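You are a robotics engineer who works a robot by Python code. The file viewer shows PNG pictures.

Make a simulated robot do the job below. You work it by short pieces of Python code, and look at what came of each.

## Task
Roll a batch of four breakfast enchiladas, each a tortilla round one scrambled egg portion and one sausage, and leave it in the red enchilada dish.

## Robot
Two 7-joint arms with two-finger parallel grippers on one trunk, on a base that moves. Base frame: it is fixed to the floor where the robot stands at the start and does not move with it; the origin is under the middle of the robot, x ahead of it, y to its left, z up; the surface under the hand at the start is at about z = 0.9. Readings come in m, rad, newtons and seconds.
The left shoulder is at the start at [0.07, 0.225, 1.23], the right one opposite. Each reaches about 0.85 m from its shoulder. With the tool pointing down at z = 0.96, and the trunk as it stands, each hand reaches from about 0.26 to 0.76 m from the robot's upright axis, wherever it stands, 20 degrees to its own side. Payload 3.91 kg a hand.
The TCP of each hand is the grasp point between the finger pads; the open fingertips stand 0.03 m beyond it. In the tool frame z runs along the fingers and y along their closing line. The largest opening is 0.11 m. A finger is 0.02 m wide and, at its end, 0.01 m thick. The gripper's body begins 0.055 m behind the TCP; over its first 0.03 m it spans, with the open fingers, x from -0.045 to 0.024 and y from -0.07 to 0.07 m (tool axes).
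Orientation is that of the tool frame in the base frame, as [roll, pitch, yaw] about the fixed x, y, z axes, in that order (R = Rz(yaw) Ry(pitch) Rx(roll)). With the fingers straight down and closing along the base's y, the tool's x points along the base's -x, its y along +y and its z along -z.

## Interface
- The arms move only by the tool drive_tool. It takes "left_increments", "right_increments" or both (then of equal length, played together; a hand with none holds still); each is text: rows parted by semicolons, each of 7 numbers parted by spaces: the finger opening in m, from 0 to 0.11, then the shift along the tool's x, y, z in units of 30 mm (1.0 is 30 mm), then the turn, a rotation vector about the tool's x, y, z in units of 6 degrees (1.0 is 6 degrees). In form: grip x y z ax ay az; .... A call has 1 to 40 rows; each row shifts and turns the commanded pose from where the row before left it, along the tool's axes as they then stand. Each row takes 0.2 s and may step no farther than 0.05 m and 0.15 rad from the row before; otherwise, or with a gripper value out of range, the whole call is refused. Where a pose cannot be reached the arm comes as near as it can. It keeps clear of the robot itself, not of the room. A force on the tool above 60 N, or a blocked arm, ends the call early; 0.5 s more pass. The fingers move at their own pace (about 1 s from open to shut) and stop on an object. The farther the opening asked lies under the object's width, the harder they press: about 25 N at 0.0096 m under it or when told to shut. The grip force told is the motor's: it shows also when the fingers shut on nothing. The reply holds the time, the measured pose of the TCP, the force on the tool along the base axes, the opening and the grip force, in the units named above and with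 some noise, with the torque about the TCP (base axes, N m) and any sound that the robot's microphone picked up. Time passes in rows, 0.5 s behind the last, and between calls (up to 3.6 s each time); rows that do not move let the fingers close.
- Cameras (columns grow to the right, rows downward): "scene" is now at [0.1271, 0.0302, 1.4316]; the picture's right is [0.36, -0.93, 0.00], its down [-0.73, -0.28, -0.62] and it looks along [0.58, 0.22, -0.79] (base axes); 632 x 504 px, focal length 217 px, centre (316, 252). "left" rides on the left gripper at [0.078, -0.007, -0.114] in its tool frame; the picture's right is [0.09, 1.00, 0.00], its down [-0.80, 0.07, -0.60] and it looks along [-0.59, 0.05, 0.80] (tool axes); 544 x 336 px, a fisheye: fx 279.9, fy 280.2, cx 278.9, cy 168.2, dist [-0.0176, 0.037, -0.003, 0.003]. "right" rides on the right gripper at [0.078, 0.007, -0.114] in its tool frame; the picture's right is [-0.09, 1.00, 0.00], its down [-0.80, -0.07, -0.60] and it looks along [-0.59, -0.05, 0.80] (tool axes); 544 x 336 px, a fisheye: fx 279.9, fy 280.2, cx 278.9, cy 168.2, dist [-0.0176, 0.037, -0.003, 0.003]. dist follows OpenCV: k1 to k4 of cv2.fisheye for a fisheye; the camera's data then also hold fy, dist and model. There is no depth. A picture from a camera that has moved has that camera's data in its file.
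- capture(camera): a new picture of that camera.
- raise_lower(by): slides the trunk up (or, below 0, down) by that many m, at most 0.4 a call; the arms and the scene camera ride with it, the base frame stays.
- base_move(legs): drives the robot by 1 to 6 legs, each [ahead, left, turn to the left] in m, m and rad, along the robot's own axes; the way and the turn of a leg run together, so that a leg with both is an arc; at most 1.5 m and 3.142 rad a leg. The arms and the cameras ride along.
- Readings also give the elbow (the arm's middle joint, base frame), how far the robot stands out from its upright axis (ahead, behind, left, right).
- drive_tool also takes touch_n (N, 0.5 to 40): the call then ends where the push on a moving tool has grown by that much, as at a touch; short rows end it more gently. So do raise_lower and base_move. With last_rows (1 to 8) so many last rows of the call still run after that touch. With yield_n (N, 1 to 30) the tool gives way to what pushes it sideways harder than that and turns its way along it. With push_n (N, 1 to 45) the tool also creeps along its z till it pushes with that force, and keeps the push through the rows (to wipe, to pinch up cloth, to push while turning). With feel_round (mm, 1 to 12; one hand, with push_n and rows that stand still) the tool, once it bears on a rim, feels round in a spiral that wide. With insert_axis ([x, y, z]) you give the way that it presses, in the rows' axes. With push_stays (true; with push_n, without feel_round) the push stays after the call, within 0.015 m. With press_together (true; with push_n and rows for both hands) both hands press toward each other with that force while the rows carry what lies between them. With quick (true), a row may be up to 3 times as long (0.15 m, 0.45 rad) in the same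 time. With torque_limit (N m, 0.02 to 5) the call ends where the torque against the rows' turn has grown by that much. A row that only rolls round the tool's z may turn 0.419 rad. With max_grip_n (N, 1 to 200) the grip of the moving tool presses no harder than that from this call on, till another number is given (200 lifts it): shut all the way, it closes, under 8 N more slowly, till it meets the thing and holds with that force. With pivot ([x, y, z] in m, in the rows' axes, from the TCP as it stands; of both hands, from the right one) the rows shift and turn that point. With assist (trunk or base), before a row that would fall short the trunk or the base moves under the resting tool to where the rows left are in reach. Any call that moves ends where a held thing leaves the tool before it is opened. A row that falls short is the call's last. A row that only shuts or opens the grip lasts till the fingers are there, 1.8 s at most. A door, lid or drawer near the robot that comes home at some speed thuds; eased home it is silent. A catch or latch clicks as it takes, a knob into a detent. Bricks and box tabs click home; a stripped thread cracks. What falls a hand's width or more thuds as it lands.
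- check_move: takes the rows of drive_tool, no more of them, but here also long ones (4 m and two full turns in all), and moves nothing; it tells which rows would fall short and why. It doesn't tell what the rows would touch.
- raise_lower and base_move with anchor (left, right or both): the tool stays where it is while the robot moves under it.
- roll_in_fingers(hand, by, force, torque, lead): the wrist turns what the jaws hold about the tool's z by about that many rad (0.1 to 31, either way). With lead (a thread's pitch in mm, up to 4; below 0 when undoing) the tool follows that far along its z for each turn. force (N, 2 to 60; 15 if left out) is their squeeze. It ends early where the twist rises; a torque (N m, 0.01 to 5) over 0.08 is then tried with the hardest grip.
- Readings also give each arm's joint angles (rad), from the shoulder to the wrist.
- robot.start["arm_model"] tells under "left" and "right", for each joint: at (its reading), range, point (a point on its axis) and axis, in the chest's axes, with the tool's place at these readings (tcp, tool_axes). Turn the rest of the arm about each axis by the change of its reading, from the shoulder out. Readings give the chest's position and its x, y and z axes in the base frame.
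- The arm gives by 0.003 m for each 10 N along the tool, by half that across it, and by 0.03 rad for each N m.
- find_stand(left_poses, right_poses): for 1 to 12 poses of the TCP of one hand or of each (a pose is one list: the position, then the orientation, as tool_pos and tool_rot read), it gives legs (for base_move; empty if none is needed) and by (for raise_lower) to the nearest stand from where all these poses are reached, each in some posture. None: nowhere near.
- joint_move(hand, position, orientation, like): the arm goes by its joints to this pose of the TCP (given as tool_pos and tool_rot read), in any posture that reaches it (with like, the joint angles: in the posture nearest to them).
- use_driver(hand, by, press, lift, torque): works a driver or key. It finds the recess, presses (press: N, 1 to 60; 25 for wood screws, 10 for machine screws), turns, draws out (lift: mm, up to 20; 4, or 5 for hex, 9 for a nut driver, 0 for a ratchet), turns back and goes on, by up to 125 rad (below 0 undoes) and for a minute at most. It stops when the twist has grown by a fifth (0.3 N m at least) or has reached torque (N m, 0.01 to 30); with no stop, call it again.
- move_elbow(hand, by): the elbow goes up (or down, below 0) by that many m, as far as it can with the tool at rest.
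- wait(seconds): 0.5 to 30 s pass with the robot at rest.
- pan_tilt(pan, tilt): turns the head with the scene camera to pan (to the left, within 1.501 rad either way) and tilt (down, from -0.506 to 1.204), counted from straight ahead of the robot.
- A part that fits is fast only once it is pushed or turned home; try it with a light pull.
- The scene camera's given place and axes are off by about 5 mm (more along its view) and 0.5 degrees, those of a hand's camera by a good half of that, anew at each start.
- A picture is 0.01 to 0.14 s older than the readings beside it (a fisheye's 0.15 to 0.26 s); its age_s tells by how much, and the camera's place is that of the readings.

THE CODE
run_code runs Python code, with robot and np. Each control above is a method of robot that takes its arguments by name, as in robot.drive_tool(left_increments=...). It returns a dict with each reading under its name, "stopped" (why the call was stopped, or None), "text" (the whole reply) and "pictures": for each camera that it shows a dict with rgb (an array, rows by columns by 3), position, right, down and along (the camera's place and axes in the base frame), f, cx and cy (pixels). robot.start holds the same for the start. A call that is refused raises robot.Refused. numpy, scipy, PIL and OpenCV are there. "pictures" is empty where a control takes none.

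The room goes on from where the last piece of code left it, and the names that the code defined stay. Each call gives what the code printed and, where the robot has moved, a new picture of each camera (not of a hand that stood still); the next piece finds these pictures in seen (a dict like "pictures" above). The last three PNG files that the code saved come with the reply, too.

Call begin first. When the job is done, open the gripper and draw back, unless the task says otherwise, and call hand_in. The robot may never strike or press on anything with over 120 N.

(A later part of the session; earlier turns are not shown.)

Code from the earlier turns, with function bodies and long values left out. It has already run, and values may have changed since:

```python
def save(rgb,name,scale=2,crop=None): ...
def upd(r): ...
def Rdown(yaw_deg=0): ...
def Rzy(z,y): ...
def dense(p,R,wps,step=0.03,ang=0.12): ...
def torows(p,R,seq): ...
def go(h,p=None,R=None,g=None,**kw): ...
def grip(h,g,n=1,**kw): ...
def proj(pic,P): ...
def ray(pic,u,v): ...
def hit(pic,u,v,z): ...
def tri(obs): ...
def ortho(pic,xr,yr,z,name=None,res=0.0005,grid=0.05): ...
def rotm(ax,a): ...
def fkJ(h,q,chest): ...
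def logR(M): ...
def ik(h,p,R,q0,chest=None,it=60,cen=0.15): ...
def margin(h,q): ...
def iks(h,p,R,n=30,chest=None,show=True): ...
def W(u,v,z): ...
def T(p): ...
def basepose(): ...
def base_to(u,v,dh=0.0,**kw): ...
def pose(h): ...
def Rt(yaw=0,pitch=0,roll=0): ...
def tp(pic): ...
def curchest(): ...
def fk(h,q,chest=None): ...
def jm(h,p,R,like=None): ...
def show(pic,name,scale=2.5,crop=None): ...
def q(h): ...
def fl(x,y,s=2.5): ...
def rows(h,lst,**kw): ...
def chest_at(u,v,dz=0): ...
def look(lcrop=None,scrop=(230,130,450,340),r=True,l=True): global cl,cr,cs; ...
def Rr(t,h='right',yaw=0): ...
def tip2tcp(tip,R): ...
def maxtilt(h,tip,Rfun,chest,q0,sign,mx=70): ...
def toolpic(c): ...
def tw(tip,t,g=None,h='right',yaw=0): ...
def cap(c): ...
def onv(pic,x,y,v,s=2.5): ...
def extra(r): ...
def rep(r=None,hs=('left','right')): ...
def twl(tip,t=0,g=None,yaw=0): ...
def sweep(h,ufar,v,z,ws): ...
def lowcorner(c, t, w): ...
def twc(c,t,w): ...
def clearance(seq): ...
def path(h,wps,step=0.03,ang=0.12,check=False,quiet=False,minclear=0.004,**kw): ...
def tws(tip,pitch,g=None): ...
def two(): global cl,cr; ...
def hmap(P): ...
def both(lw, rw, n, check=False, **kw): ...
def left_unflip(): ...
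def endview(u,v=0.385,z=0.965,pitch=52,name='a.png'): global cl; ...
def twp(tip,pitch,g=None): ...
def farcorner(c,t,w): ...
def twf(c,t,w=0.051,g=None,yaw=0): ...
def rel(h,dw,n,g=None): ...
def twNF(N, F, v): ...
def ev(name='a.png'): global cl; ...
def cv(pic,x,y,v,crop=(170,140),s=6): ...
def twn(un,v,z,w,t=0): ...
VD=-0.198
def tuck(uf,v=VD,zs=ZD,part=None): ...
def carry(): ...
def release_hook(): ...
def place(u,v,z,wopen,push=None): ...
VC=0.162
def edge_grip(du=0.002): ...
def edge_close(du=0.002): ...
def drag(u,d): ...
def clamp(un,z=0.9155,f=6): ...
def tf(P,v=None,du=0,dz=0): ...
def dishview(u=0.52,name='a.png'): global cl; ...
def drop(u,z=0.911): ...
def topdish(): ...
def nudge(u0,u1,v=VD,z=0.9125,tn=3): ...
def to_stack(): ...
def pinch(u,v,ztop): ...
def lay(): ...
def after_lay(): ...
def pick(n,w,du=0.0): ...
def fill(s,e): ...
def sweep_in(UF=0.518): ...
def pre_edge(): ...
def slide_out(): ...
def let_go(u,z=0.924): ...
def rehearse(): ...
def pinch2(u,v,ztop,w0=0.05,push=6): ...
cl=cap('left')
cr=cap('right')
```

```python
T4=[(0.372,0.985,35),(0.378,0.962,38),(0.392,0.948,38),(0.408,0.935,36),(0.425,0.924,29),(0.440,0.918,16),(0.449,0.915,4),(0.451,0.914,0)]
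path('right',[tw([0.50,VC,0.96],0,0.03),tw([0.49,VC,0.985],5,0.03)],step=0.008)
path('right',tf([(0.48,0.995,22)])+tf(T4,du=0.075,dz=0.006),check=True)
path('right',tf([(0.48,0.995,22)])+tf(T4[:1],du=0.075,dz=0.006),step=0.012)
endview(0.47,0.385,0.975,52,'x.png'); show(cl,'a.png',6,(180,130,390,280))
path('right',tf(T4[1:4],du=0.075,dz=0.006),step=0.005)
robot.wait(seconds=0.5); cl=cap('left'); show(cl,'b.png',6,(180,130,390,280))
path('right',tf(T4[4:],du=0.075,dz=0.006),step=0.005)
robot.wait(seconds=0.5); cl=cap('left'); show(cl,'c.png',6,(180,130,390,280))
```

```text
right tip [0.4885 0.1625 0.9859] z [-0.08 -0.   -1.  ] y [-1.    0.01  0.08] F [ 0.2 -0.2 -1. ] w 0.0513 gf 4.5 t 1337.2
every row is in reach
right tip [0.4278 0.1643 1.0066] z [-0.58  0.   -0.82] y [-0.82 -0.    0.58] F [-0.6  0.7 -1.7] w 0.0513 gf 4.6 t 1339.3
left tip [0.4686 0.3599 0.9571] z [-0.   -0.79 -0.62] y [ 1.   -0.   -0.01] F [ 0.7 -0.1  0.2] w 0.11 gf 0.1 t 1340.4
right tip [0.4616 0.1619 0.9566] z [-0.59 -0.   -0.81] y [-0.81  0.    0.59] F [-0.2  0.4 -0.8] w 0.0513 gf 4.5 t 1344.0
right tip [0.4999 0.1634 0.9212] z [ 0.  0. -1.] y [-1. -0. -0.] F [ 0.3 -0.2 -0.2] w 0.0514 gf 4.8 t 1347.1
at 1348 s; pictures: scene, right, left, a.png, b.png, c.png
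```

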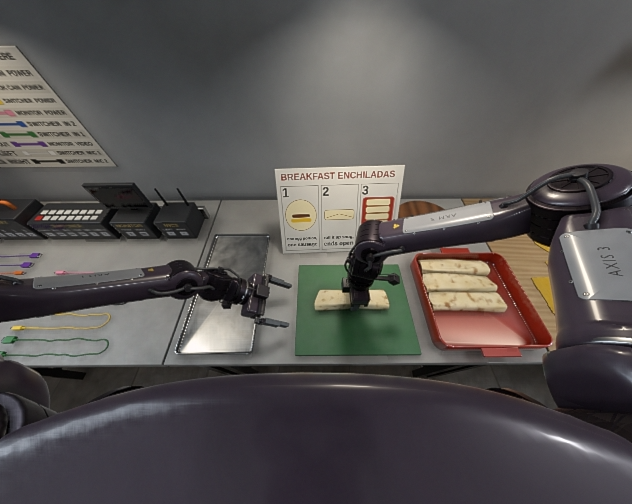

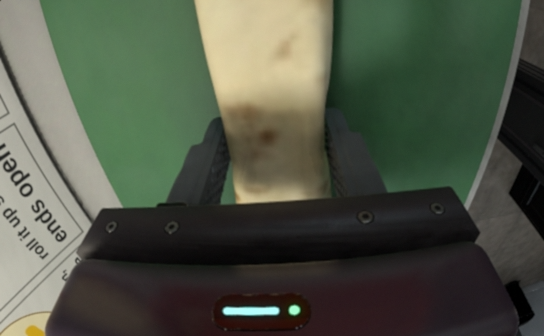

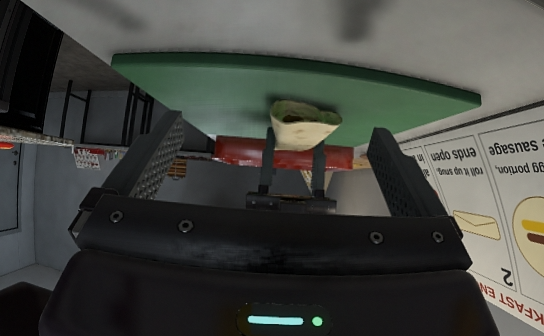

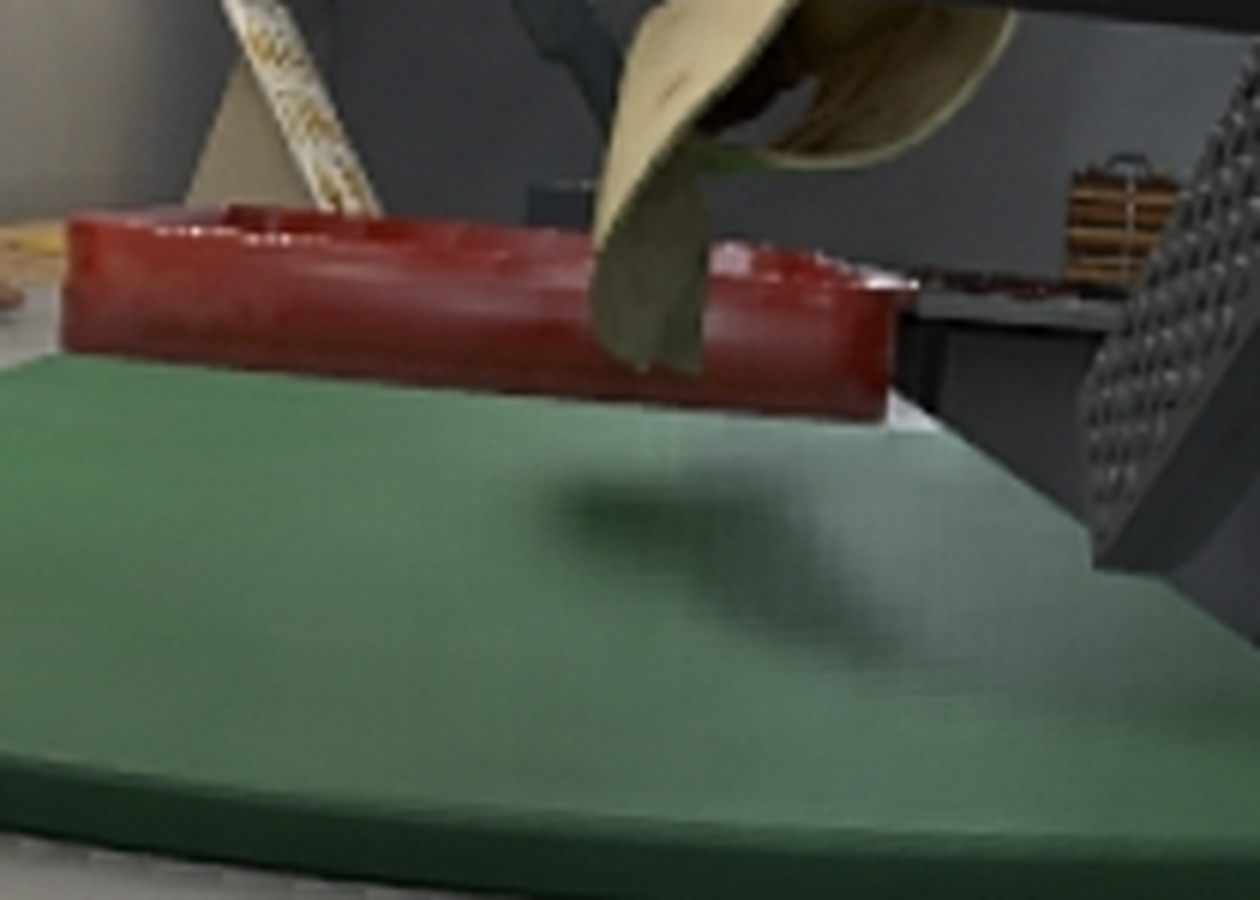

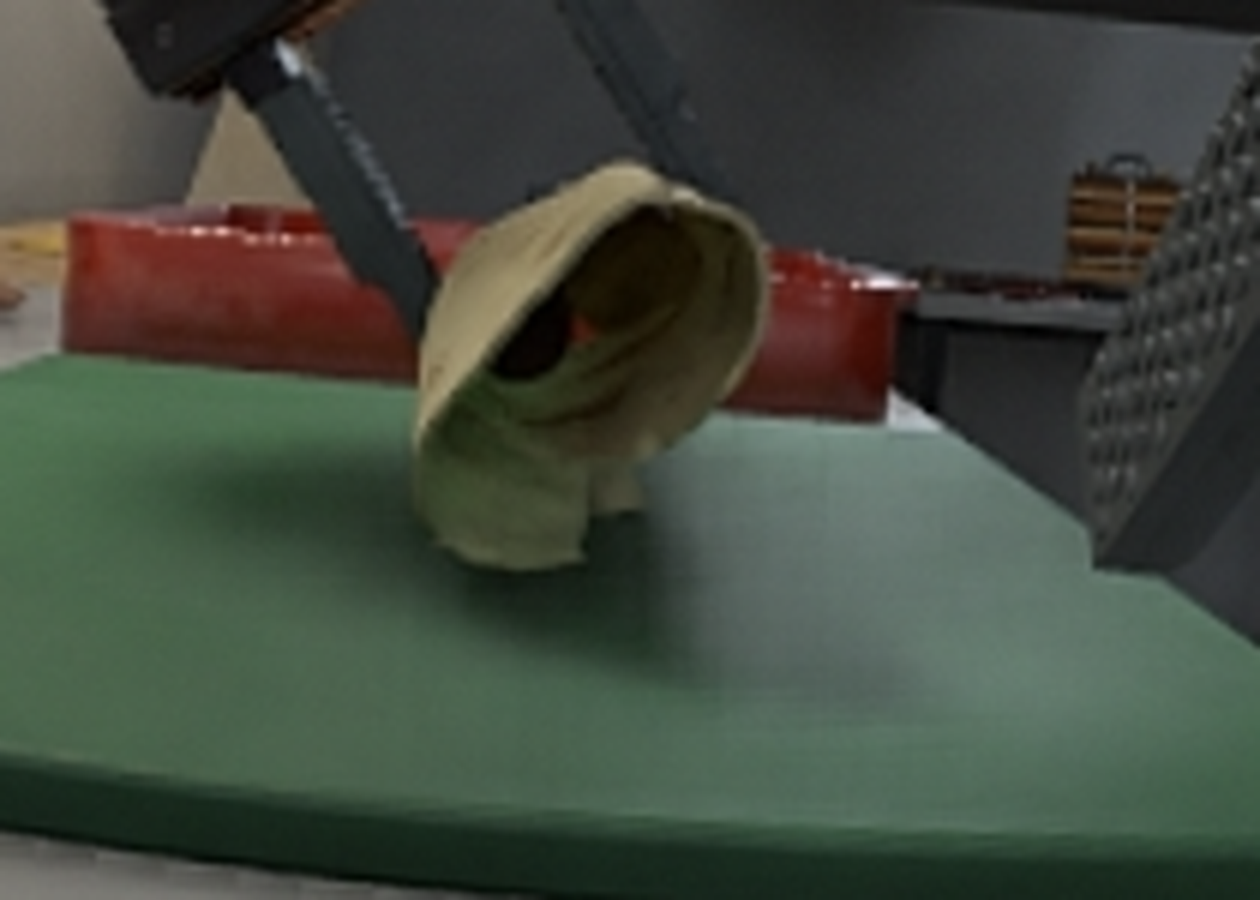

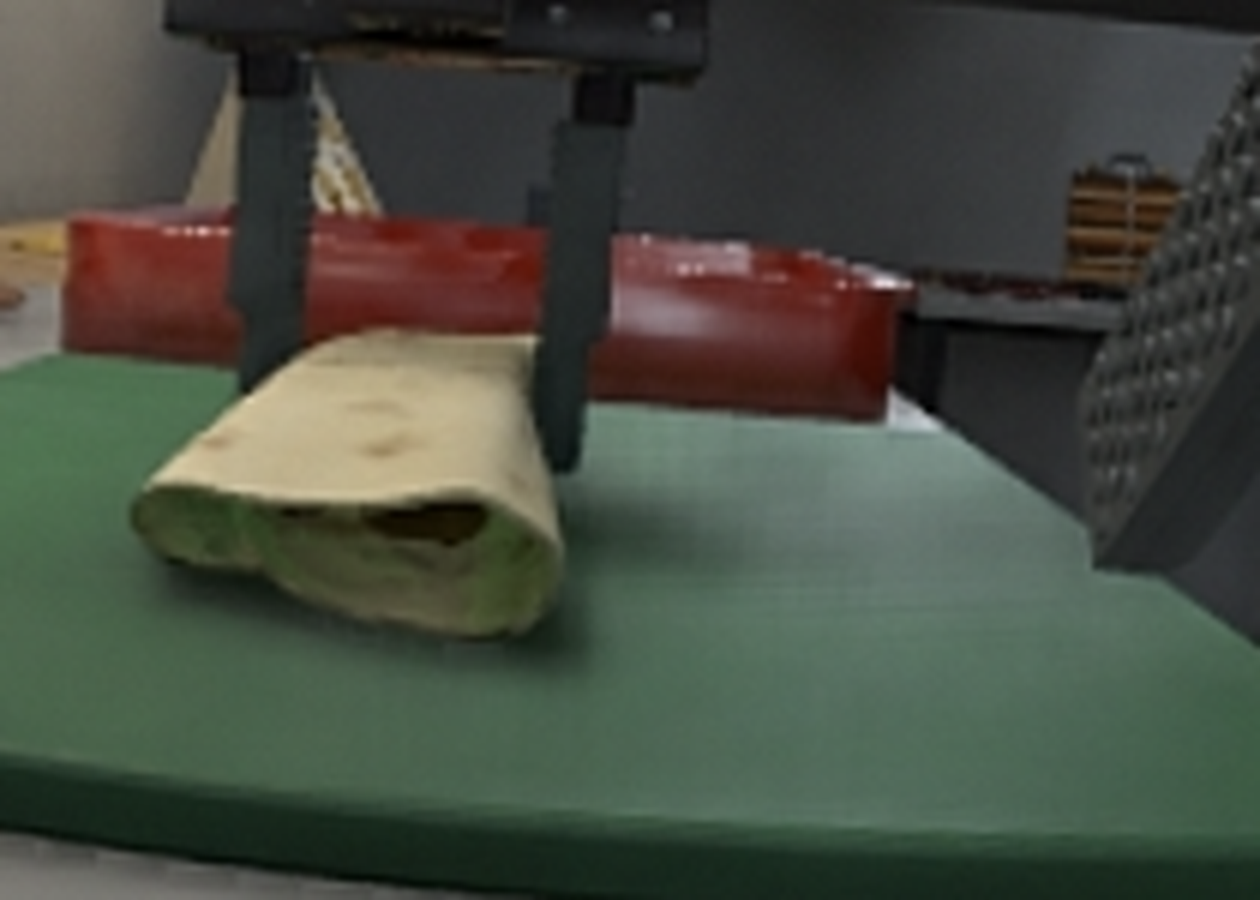

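```python
cs=cap('scene'); ortho(cs,(0.40,0.68),(-0.37,0.32),0.925,'a.png',res=0.0005,grid=0.02)
cr=cap('right'); ortho(cr,(0.44,0.58),(0.03,0.30),0.925,'c.png',res=0.0003,grid=0.01)
for (x,y) in [(130,515),(562,560)]:
    print(cv(cl,x,y,0.265,crop=(180,130)))
```

```text
[0.5341 0.265  0.9252]
[0.4644 0.265  0.9248]
at 1348 s; pictures: a.png, c.png
```

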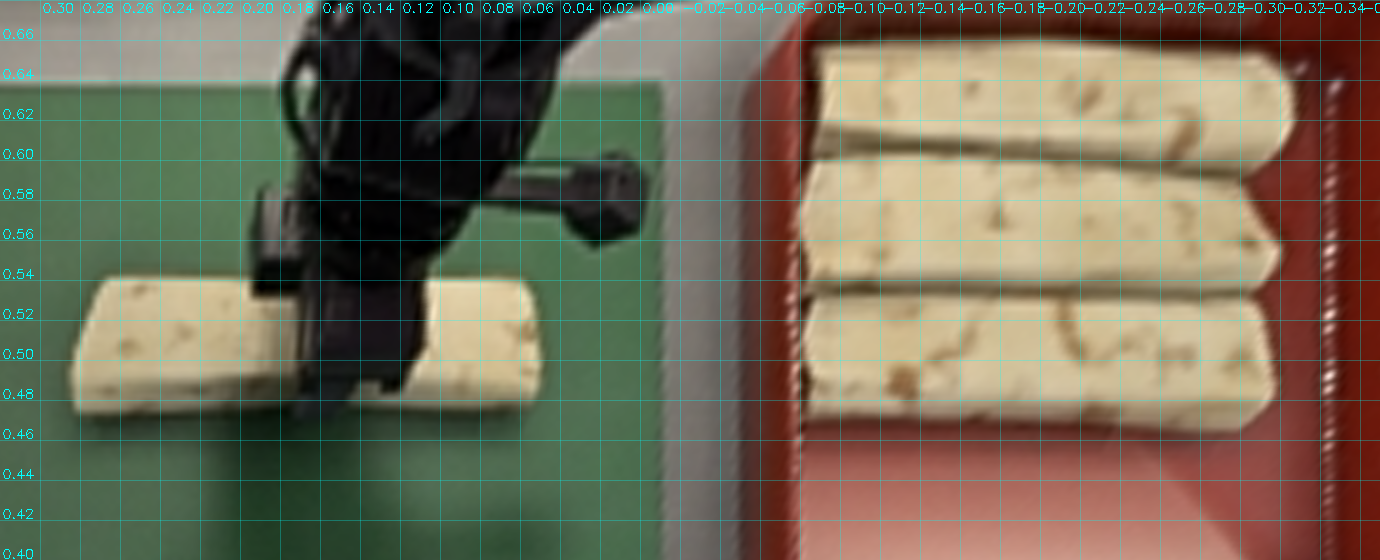

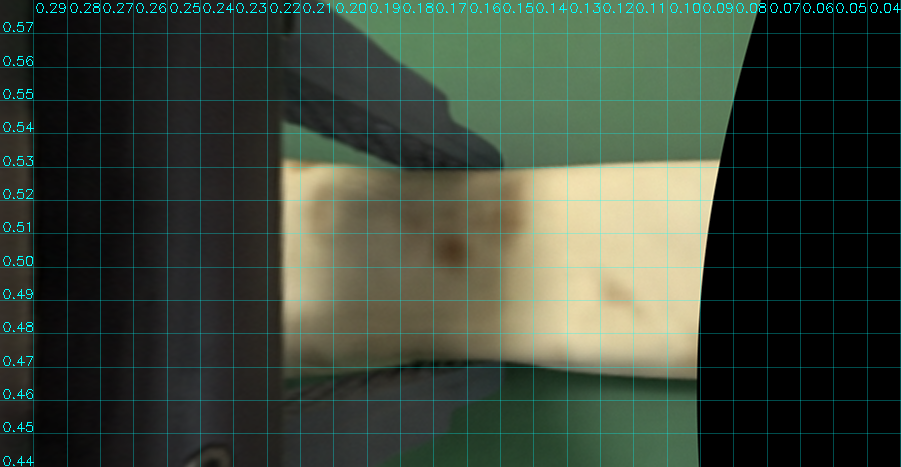

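```python
path('right',tf([(0.515,0.935,5),(0.505,0.97,10),(0.50,1.05,12)]),step=0.012)
path('left',[([0.48,0.43,1.08],Rt(-90,52),0.11)],step=0.03)
path('right',tf([(0.49,1.05,15)],v=-0.02),step=0.025)
base_to(0.11,0.11)
rep()
path('right',tf([(0.43,1.05,22),(0.38,1.01,33)],v=VD)+tf(T4,v=VD),step=0.03,check=True)
dishview(0.42)
```

```text
right tip [0.474  0.1604 1.0548] z [-0.21 -0.   -0.98] y [-0.98  0.01  0.21] F [-0.3 -0.4 -1.1] w 0.0513 gf 4.8 t 1350.9
left tip [0.4828 0.4063 1.061 ] z [ 0.   -0.79 -0.62] y [1. 0. 0.] F [ 0.3 -0.1 -0.1] w 0.11 gf 0.1 t 1352.4
right tip [ 0.4664 -0.0194  1.0553] z [-0.25  0.   -0.97] y [-0.97 -0.    0.25] F [-0.8 -0.4 -1. ] w 0.0513 gf 4.7 t 1354.6
base [ 0.1094  0.1158 -0.004 ] None
left tip [0.4935 0.238  1.0621] z [-0.   -0.79 -0.62] y [ 1. -0.  0.] F [-0.1  0.1 -0. ] w 0.11 gf 0.1 t 1356.9
right tip [ 0.4775 -0.1873  1.0556] z [-0.26  0.   -0.97] y [-0.97 -0.    0.26] F [-0.   0.2  0.1] w 0.0513 gf 4.4 t 1356.9
every row is in reach
left tip [0.4195 0.049  1.0522] z [-0.   -0.41 -0.91] y [ 1.  0. -0.] F [ 1.3 -0.1 -0.3] w 0.11 gf 0.1 t 1359.9
at 1361 s; pictures: scene, right, left, a.png
```

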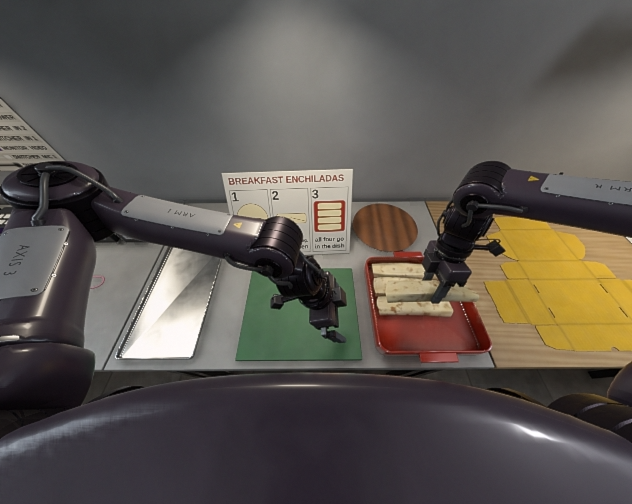

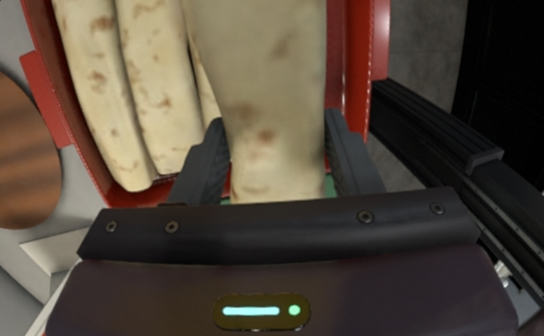

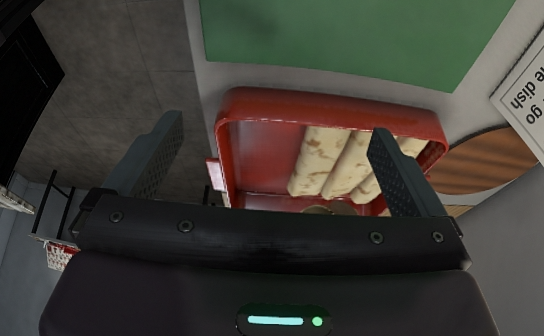

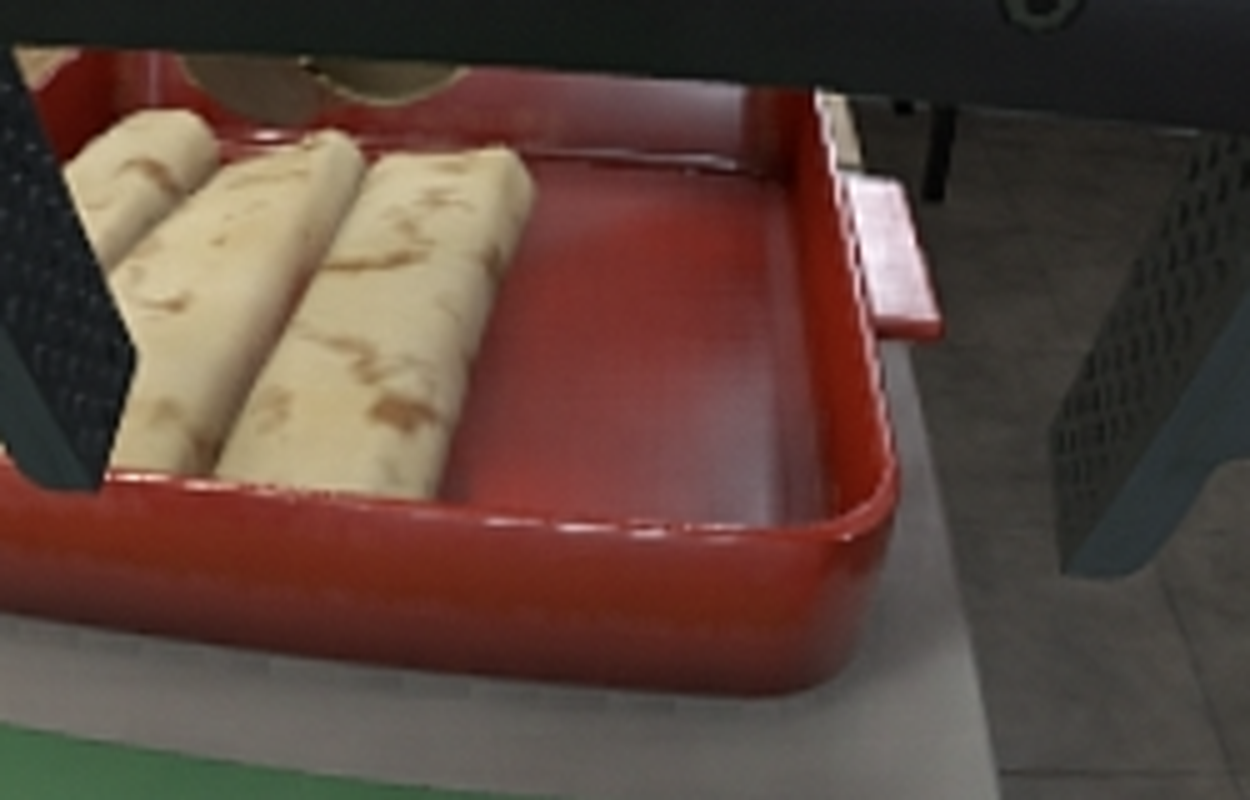

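```python
T4b=[(0.384,0.985,35),(0.385,0.964,38),(0.398,0.949,38),(0.412,0.936,36),(0.427,0.925,29),(0.441,0.918,16),(0.449,0.9155,4),(0.451,0.915,0)]
path('right',tf([(0.43,1.05,22),(0.40,1.01,31)],v=VD)+tf(T4b[:1],v=VD),step=0.012)
robot.wait(seconds=0.5); cl=cap('left'); show(cl,'a.png',5,(150,110,400,270))
path('right',tf(T4b[1:3],v=VD),step=0.005,touch_n=4)
robot.wait(seconds=0.5); cl=cap('left'); show(cl,'b.png',5,(150,110,400,270))
```

```text
right tip [ 0.3621 -0.1951  1.0007] z [-0.57  0.   -0.82] y [-0.82  0.    0.57] F [-0.2 -0.3 -2.1] w 0.0513 gf 4.6 t 1364.1
right tip [ 0.3793 -0.1997  0.9667] z [-0.62 -0.01 -0.79] y [-0.79 -0.    0.62] F [-0.  -0.6 -0.9] w 0.0513 gf 4.6 t 1367.1
at 1368 s; pictures: scene, right, a.png, b.png
```

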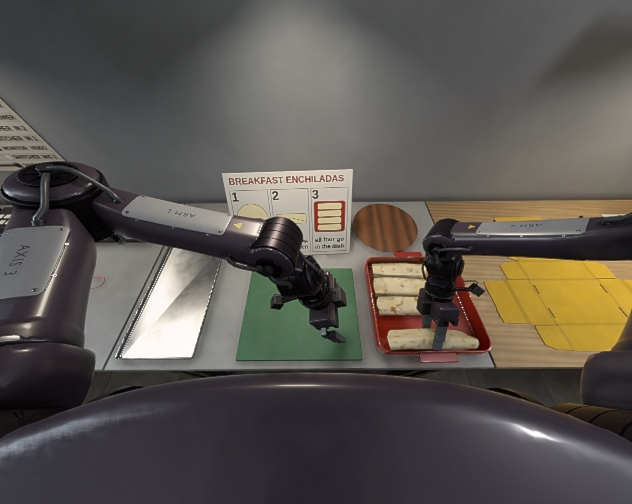

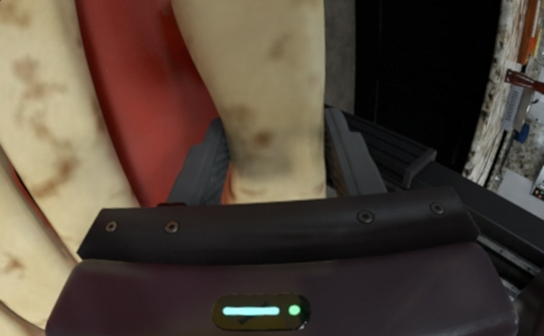

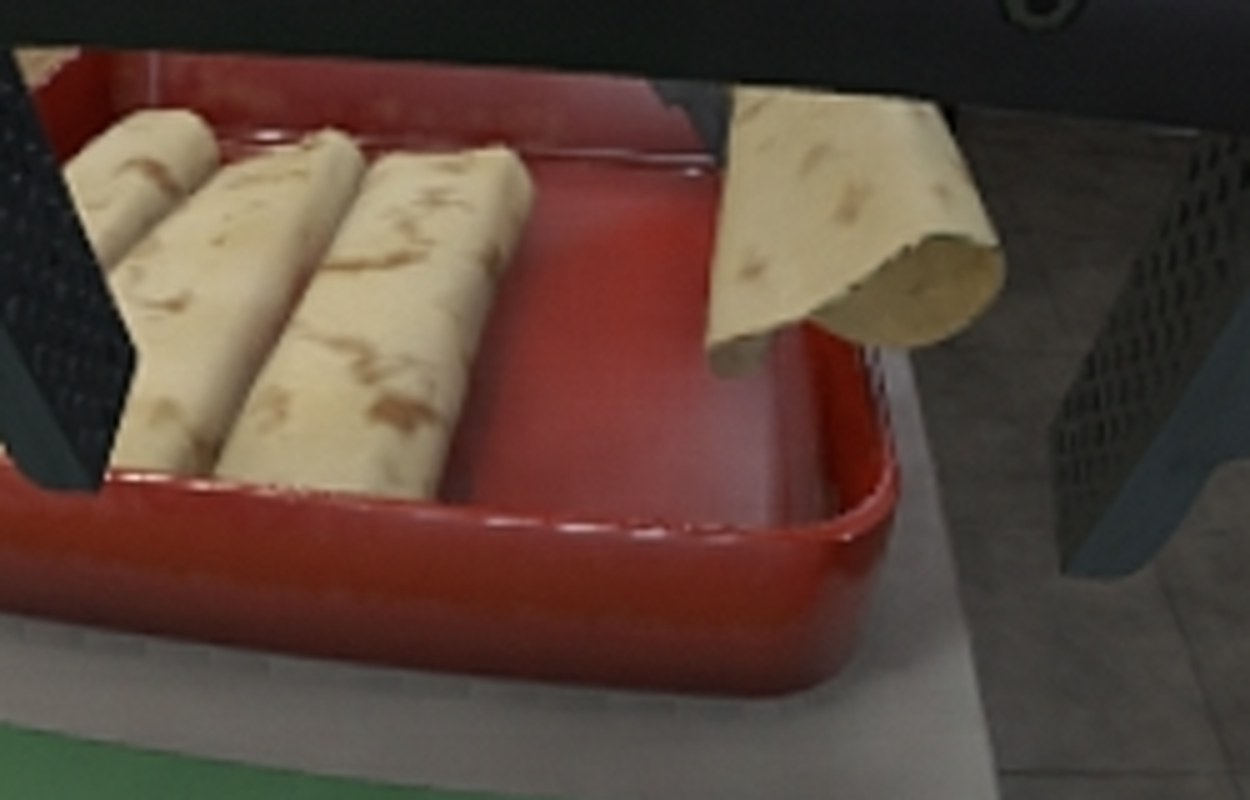

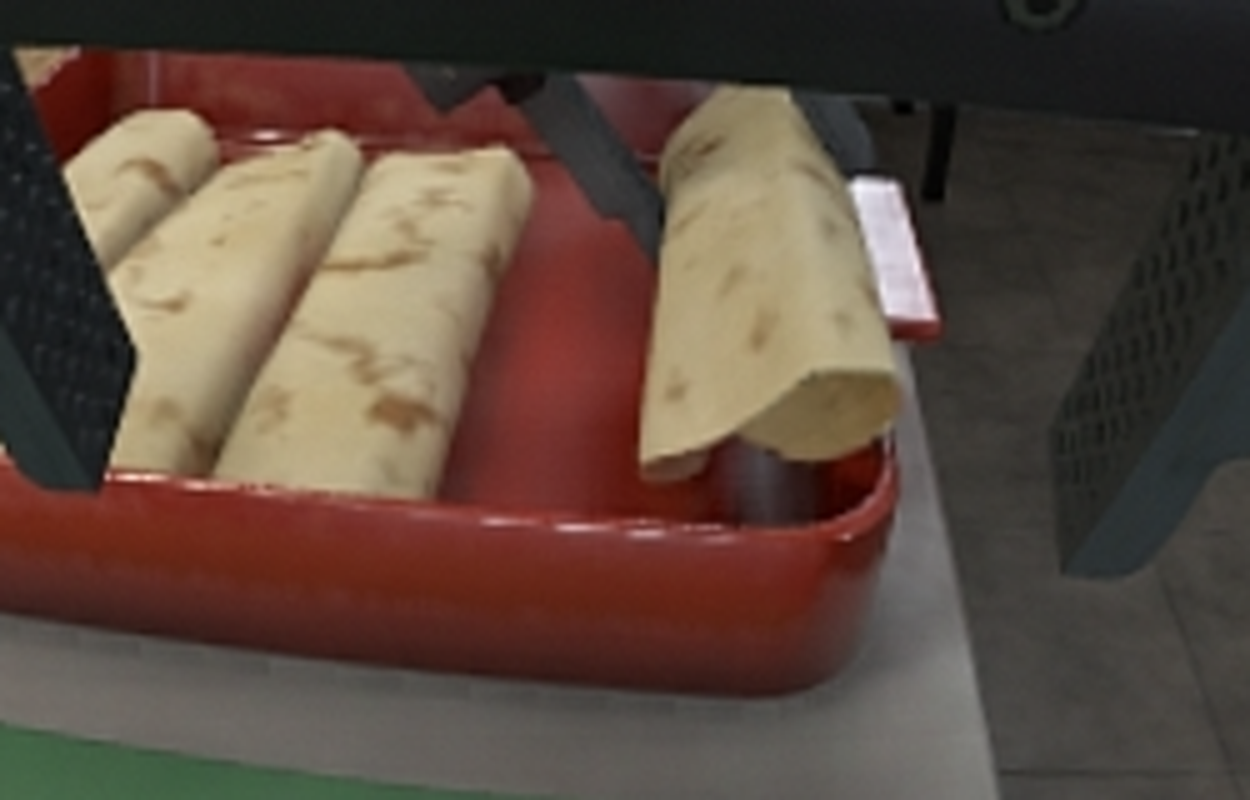

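```python
path('right',tf(T4b[3:5],v=VD),step=0.005,touch_n=4)
robot.wait(seconds=0.5); cl=cap('left'); show(cl,'a.png',5,(150,110,400,270))
path('right',tf(T4b[5:],v=VD),step=0.005)
r=upd(robot.wait(seconds=0.6)); rep(r,('right',)); cl=cap('left'); show(cl,'b.png',5,(150,110,400,270))
cr=cap('right'); show(cr,'c.png',2.5)
```

```text
right tip [ 0.4028 -0.1976  0.9375] z [-0.49  0.   -0.87] y [-0.87 -0.    0.49] F [ 0.5  0.  -1.2] w 0.0513 gf 4.5 t 1369.9
right tip [ 0.4247 -0.1976  0.9148] z [-0.  0. -1.] y [-1. -0.  0.] F [-0.5 -0.9 -0.6] w 0.0512 gf 4.5 t 1372.5
right tip [ 0.4245 -0.1974  0.9149] z [-0.  0. -1.] y [-1. -0.  0.] F [-0.2 -0.1 -0.6] w 0.0512 gf 5.3 t 1373.2
at 1373 s; pictures: scene, right, a.png, b.png, c.png
```

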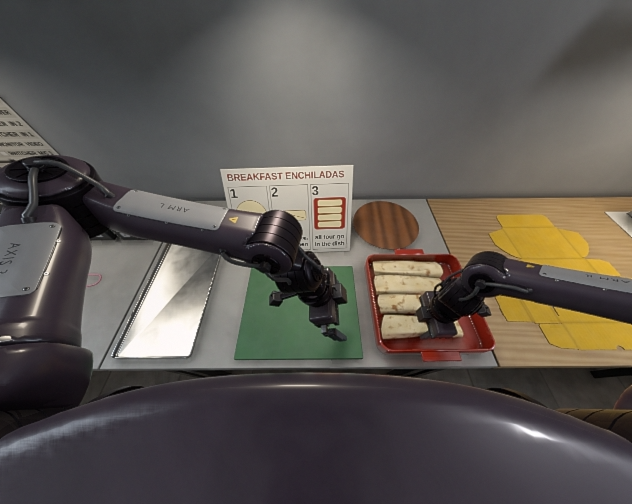

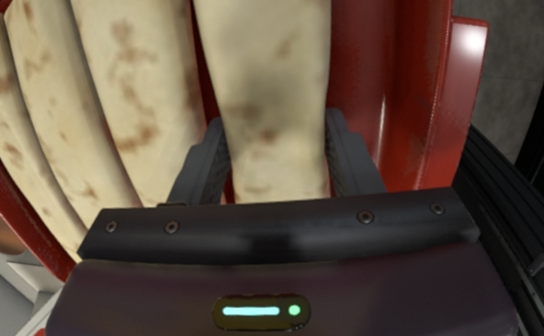

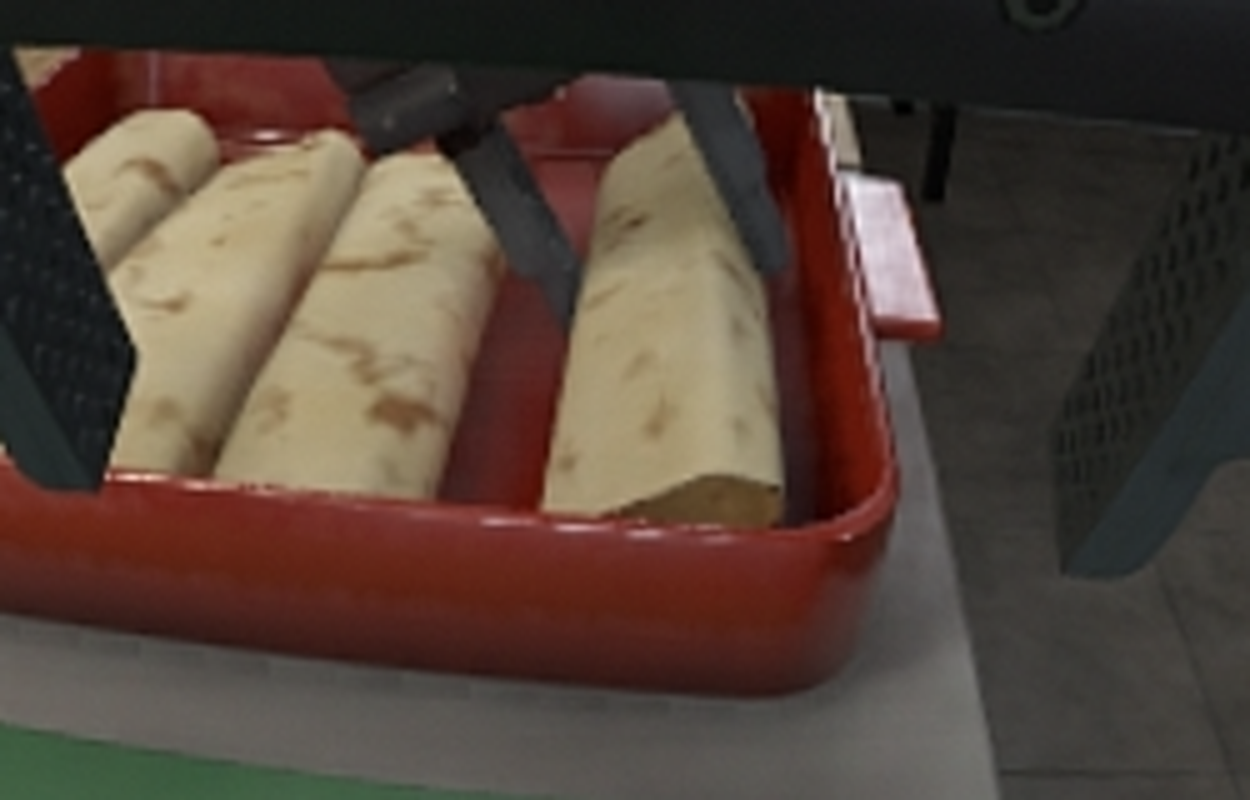

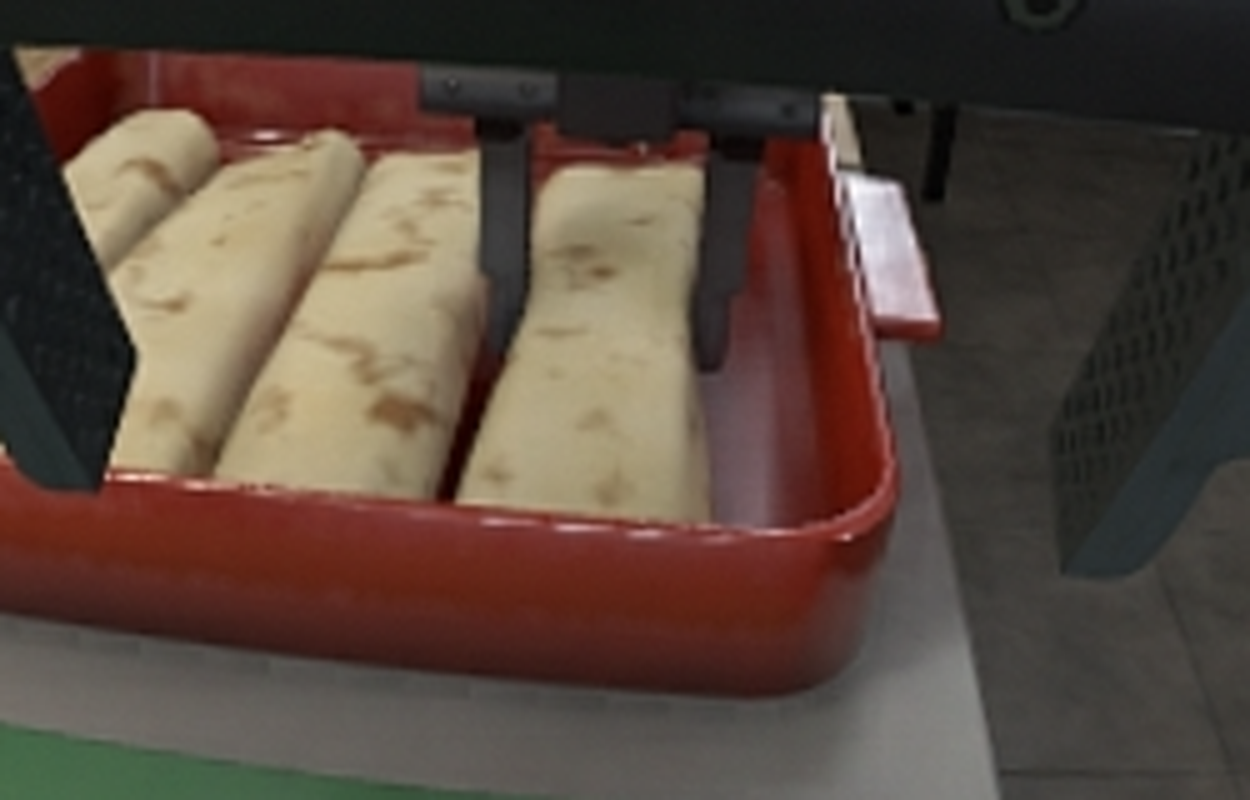

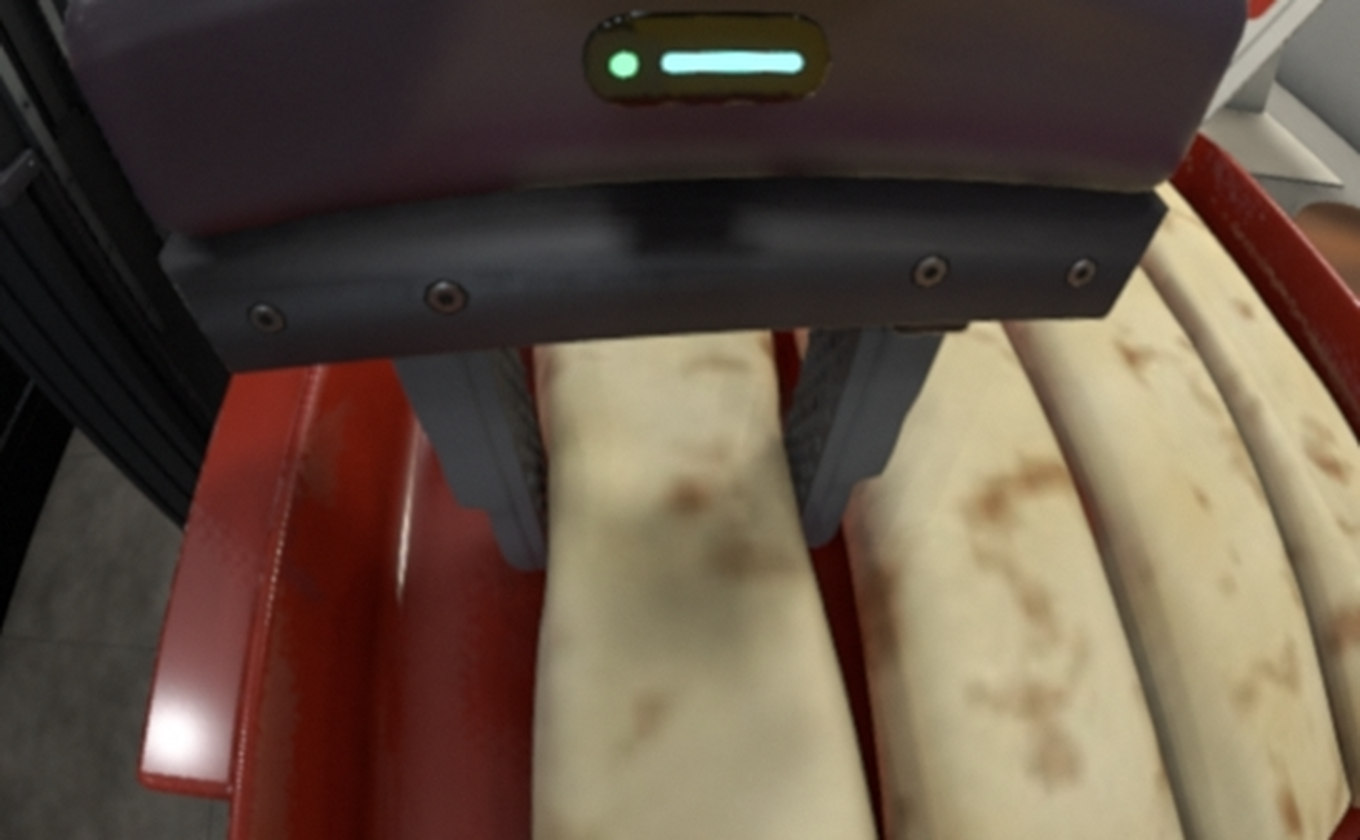

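```python
drop(0.425,z=0.9135)
```

```text
right tip [ 0.4255 -0.198   0.9132] z [ 0.   -0.01 -1.  ] y [-1.    0.01 -0.  ] F [ 0.2 -0.2  0.4] w 0.0513 gf 5.9 t 1373.7
right tip [ 0.5302 -0.2269  1.0492] z [-0.  0. -1.] y [-1. -0.  0.] F [ 0.9  0.3 -0.7] w 0.1101 gf 0.1 t 1379.0
at 1380 s; pictures: scene, right, a.png, c.png
```

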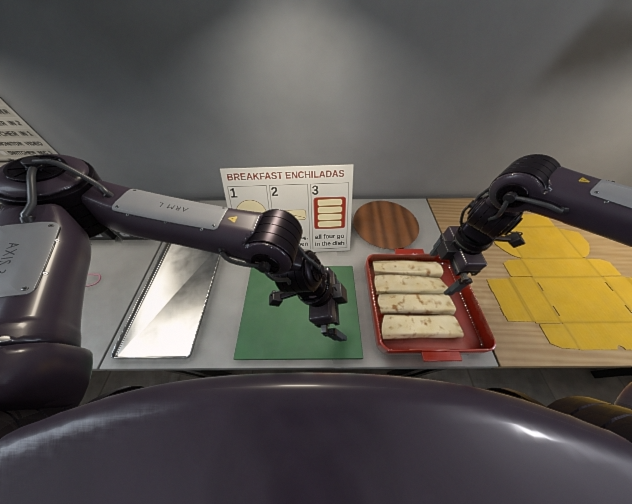

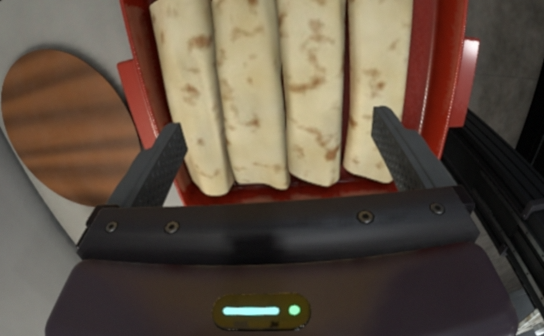

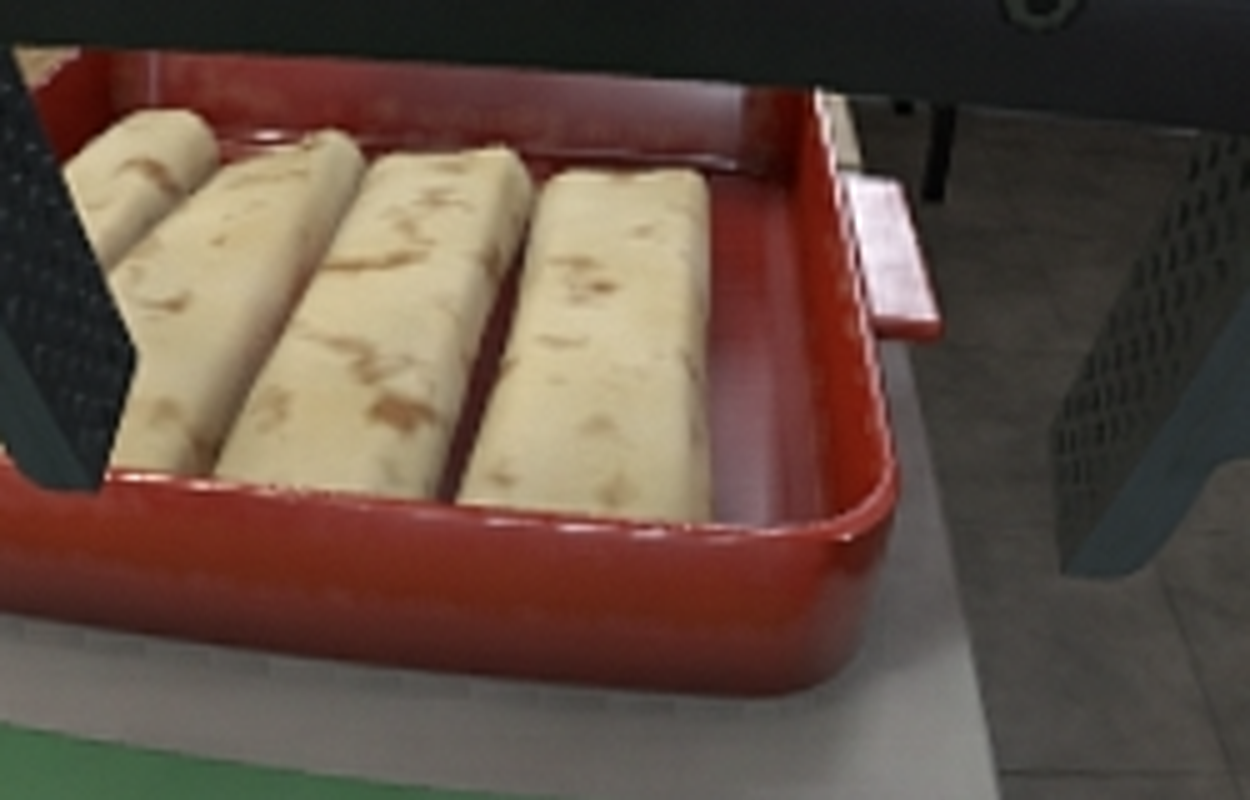

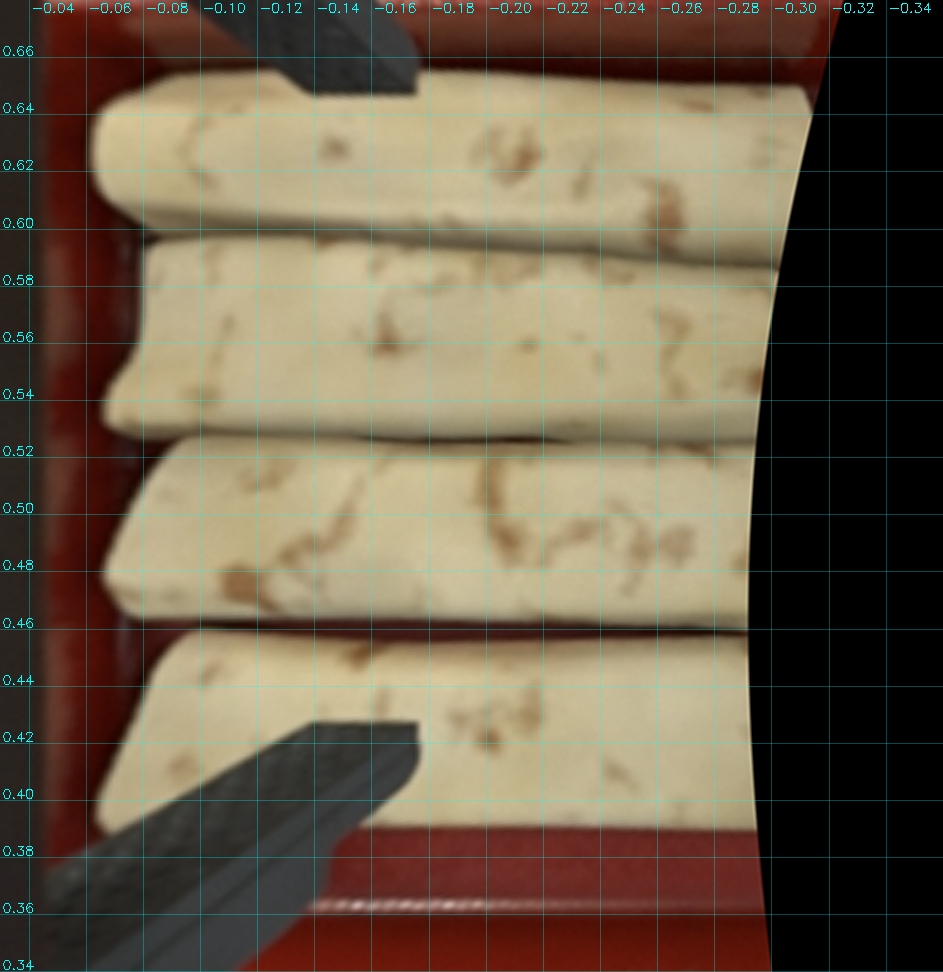

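```python
Rv=Rt(90,30); print(Rv.as_matrix().round(2))
path('right',[([0.50,-0.30,1.08],Rt(90,15),0.11),([0.47,-0.345,1.035],Rv,0.11)],check=True)
```

```text
[[-0.   -1.    0.  ]
 [-0.87  0.    0.5 ]
 [-0.5   0.   -0.87]]
every row is in reach
at 1380 s; pictures: scene
```

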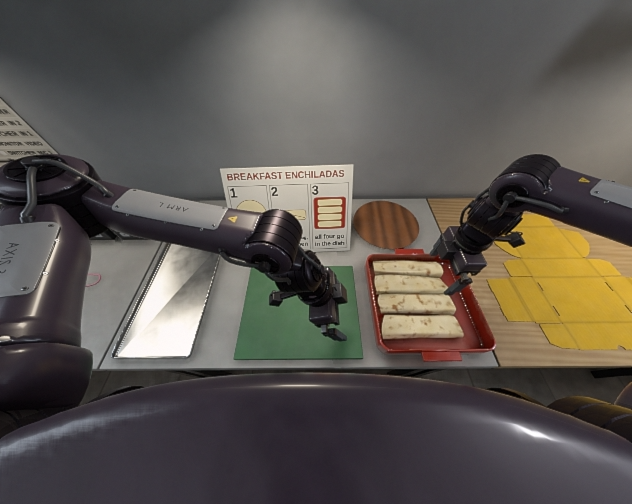

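```python
path('right',[([0.48,-0.31,1.08],Rt(90,15),0.11),([0.46,-0.37,1.015],Rv,0.11)],step=0.02)
robot.wait(seconds=0.6); cr=cap('right'); show(cr,'a.png',5,(140,130,420,310))
path('right',[([0.59,-0.37,1.015],Rv,0.11)],step=0.025)
robot.wait(seconds=0.6); cr=cap('right'); show(cr,'b.png',5,(140,130,420,310))
```

```text
right tip [ 0.4591 -0.3561  0.9892] z [-0.01  0.5  -0.87] y [-1.   -0.01  0.  ] F [-0.1  0.   0.3] w 0.1101 gf 0.0 t 1382.2
right tip [ 0.5915 -0.355   0.9898] z [ 0.    0.5  -0.87] y [-1.  0. -0.] F [ 0.6  0.4 -0.6] w 0.1101 gf 0.0 t 1384.4
at 1385 s; pictures: scene, right, a.png, b.png
```

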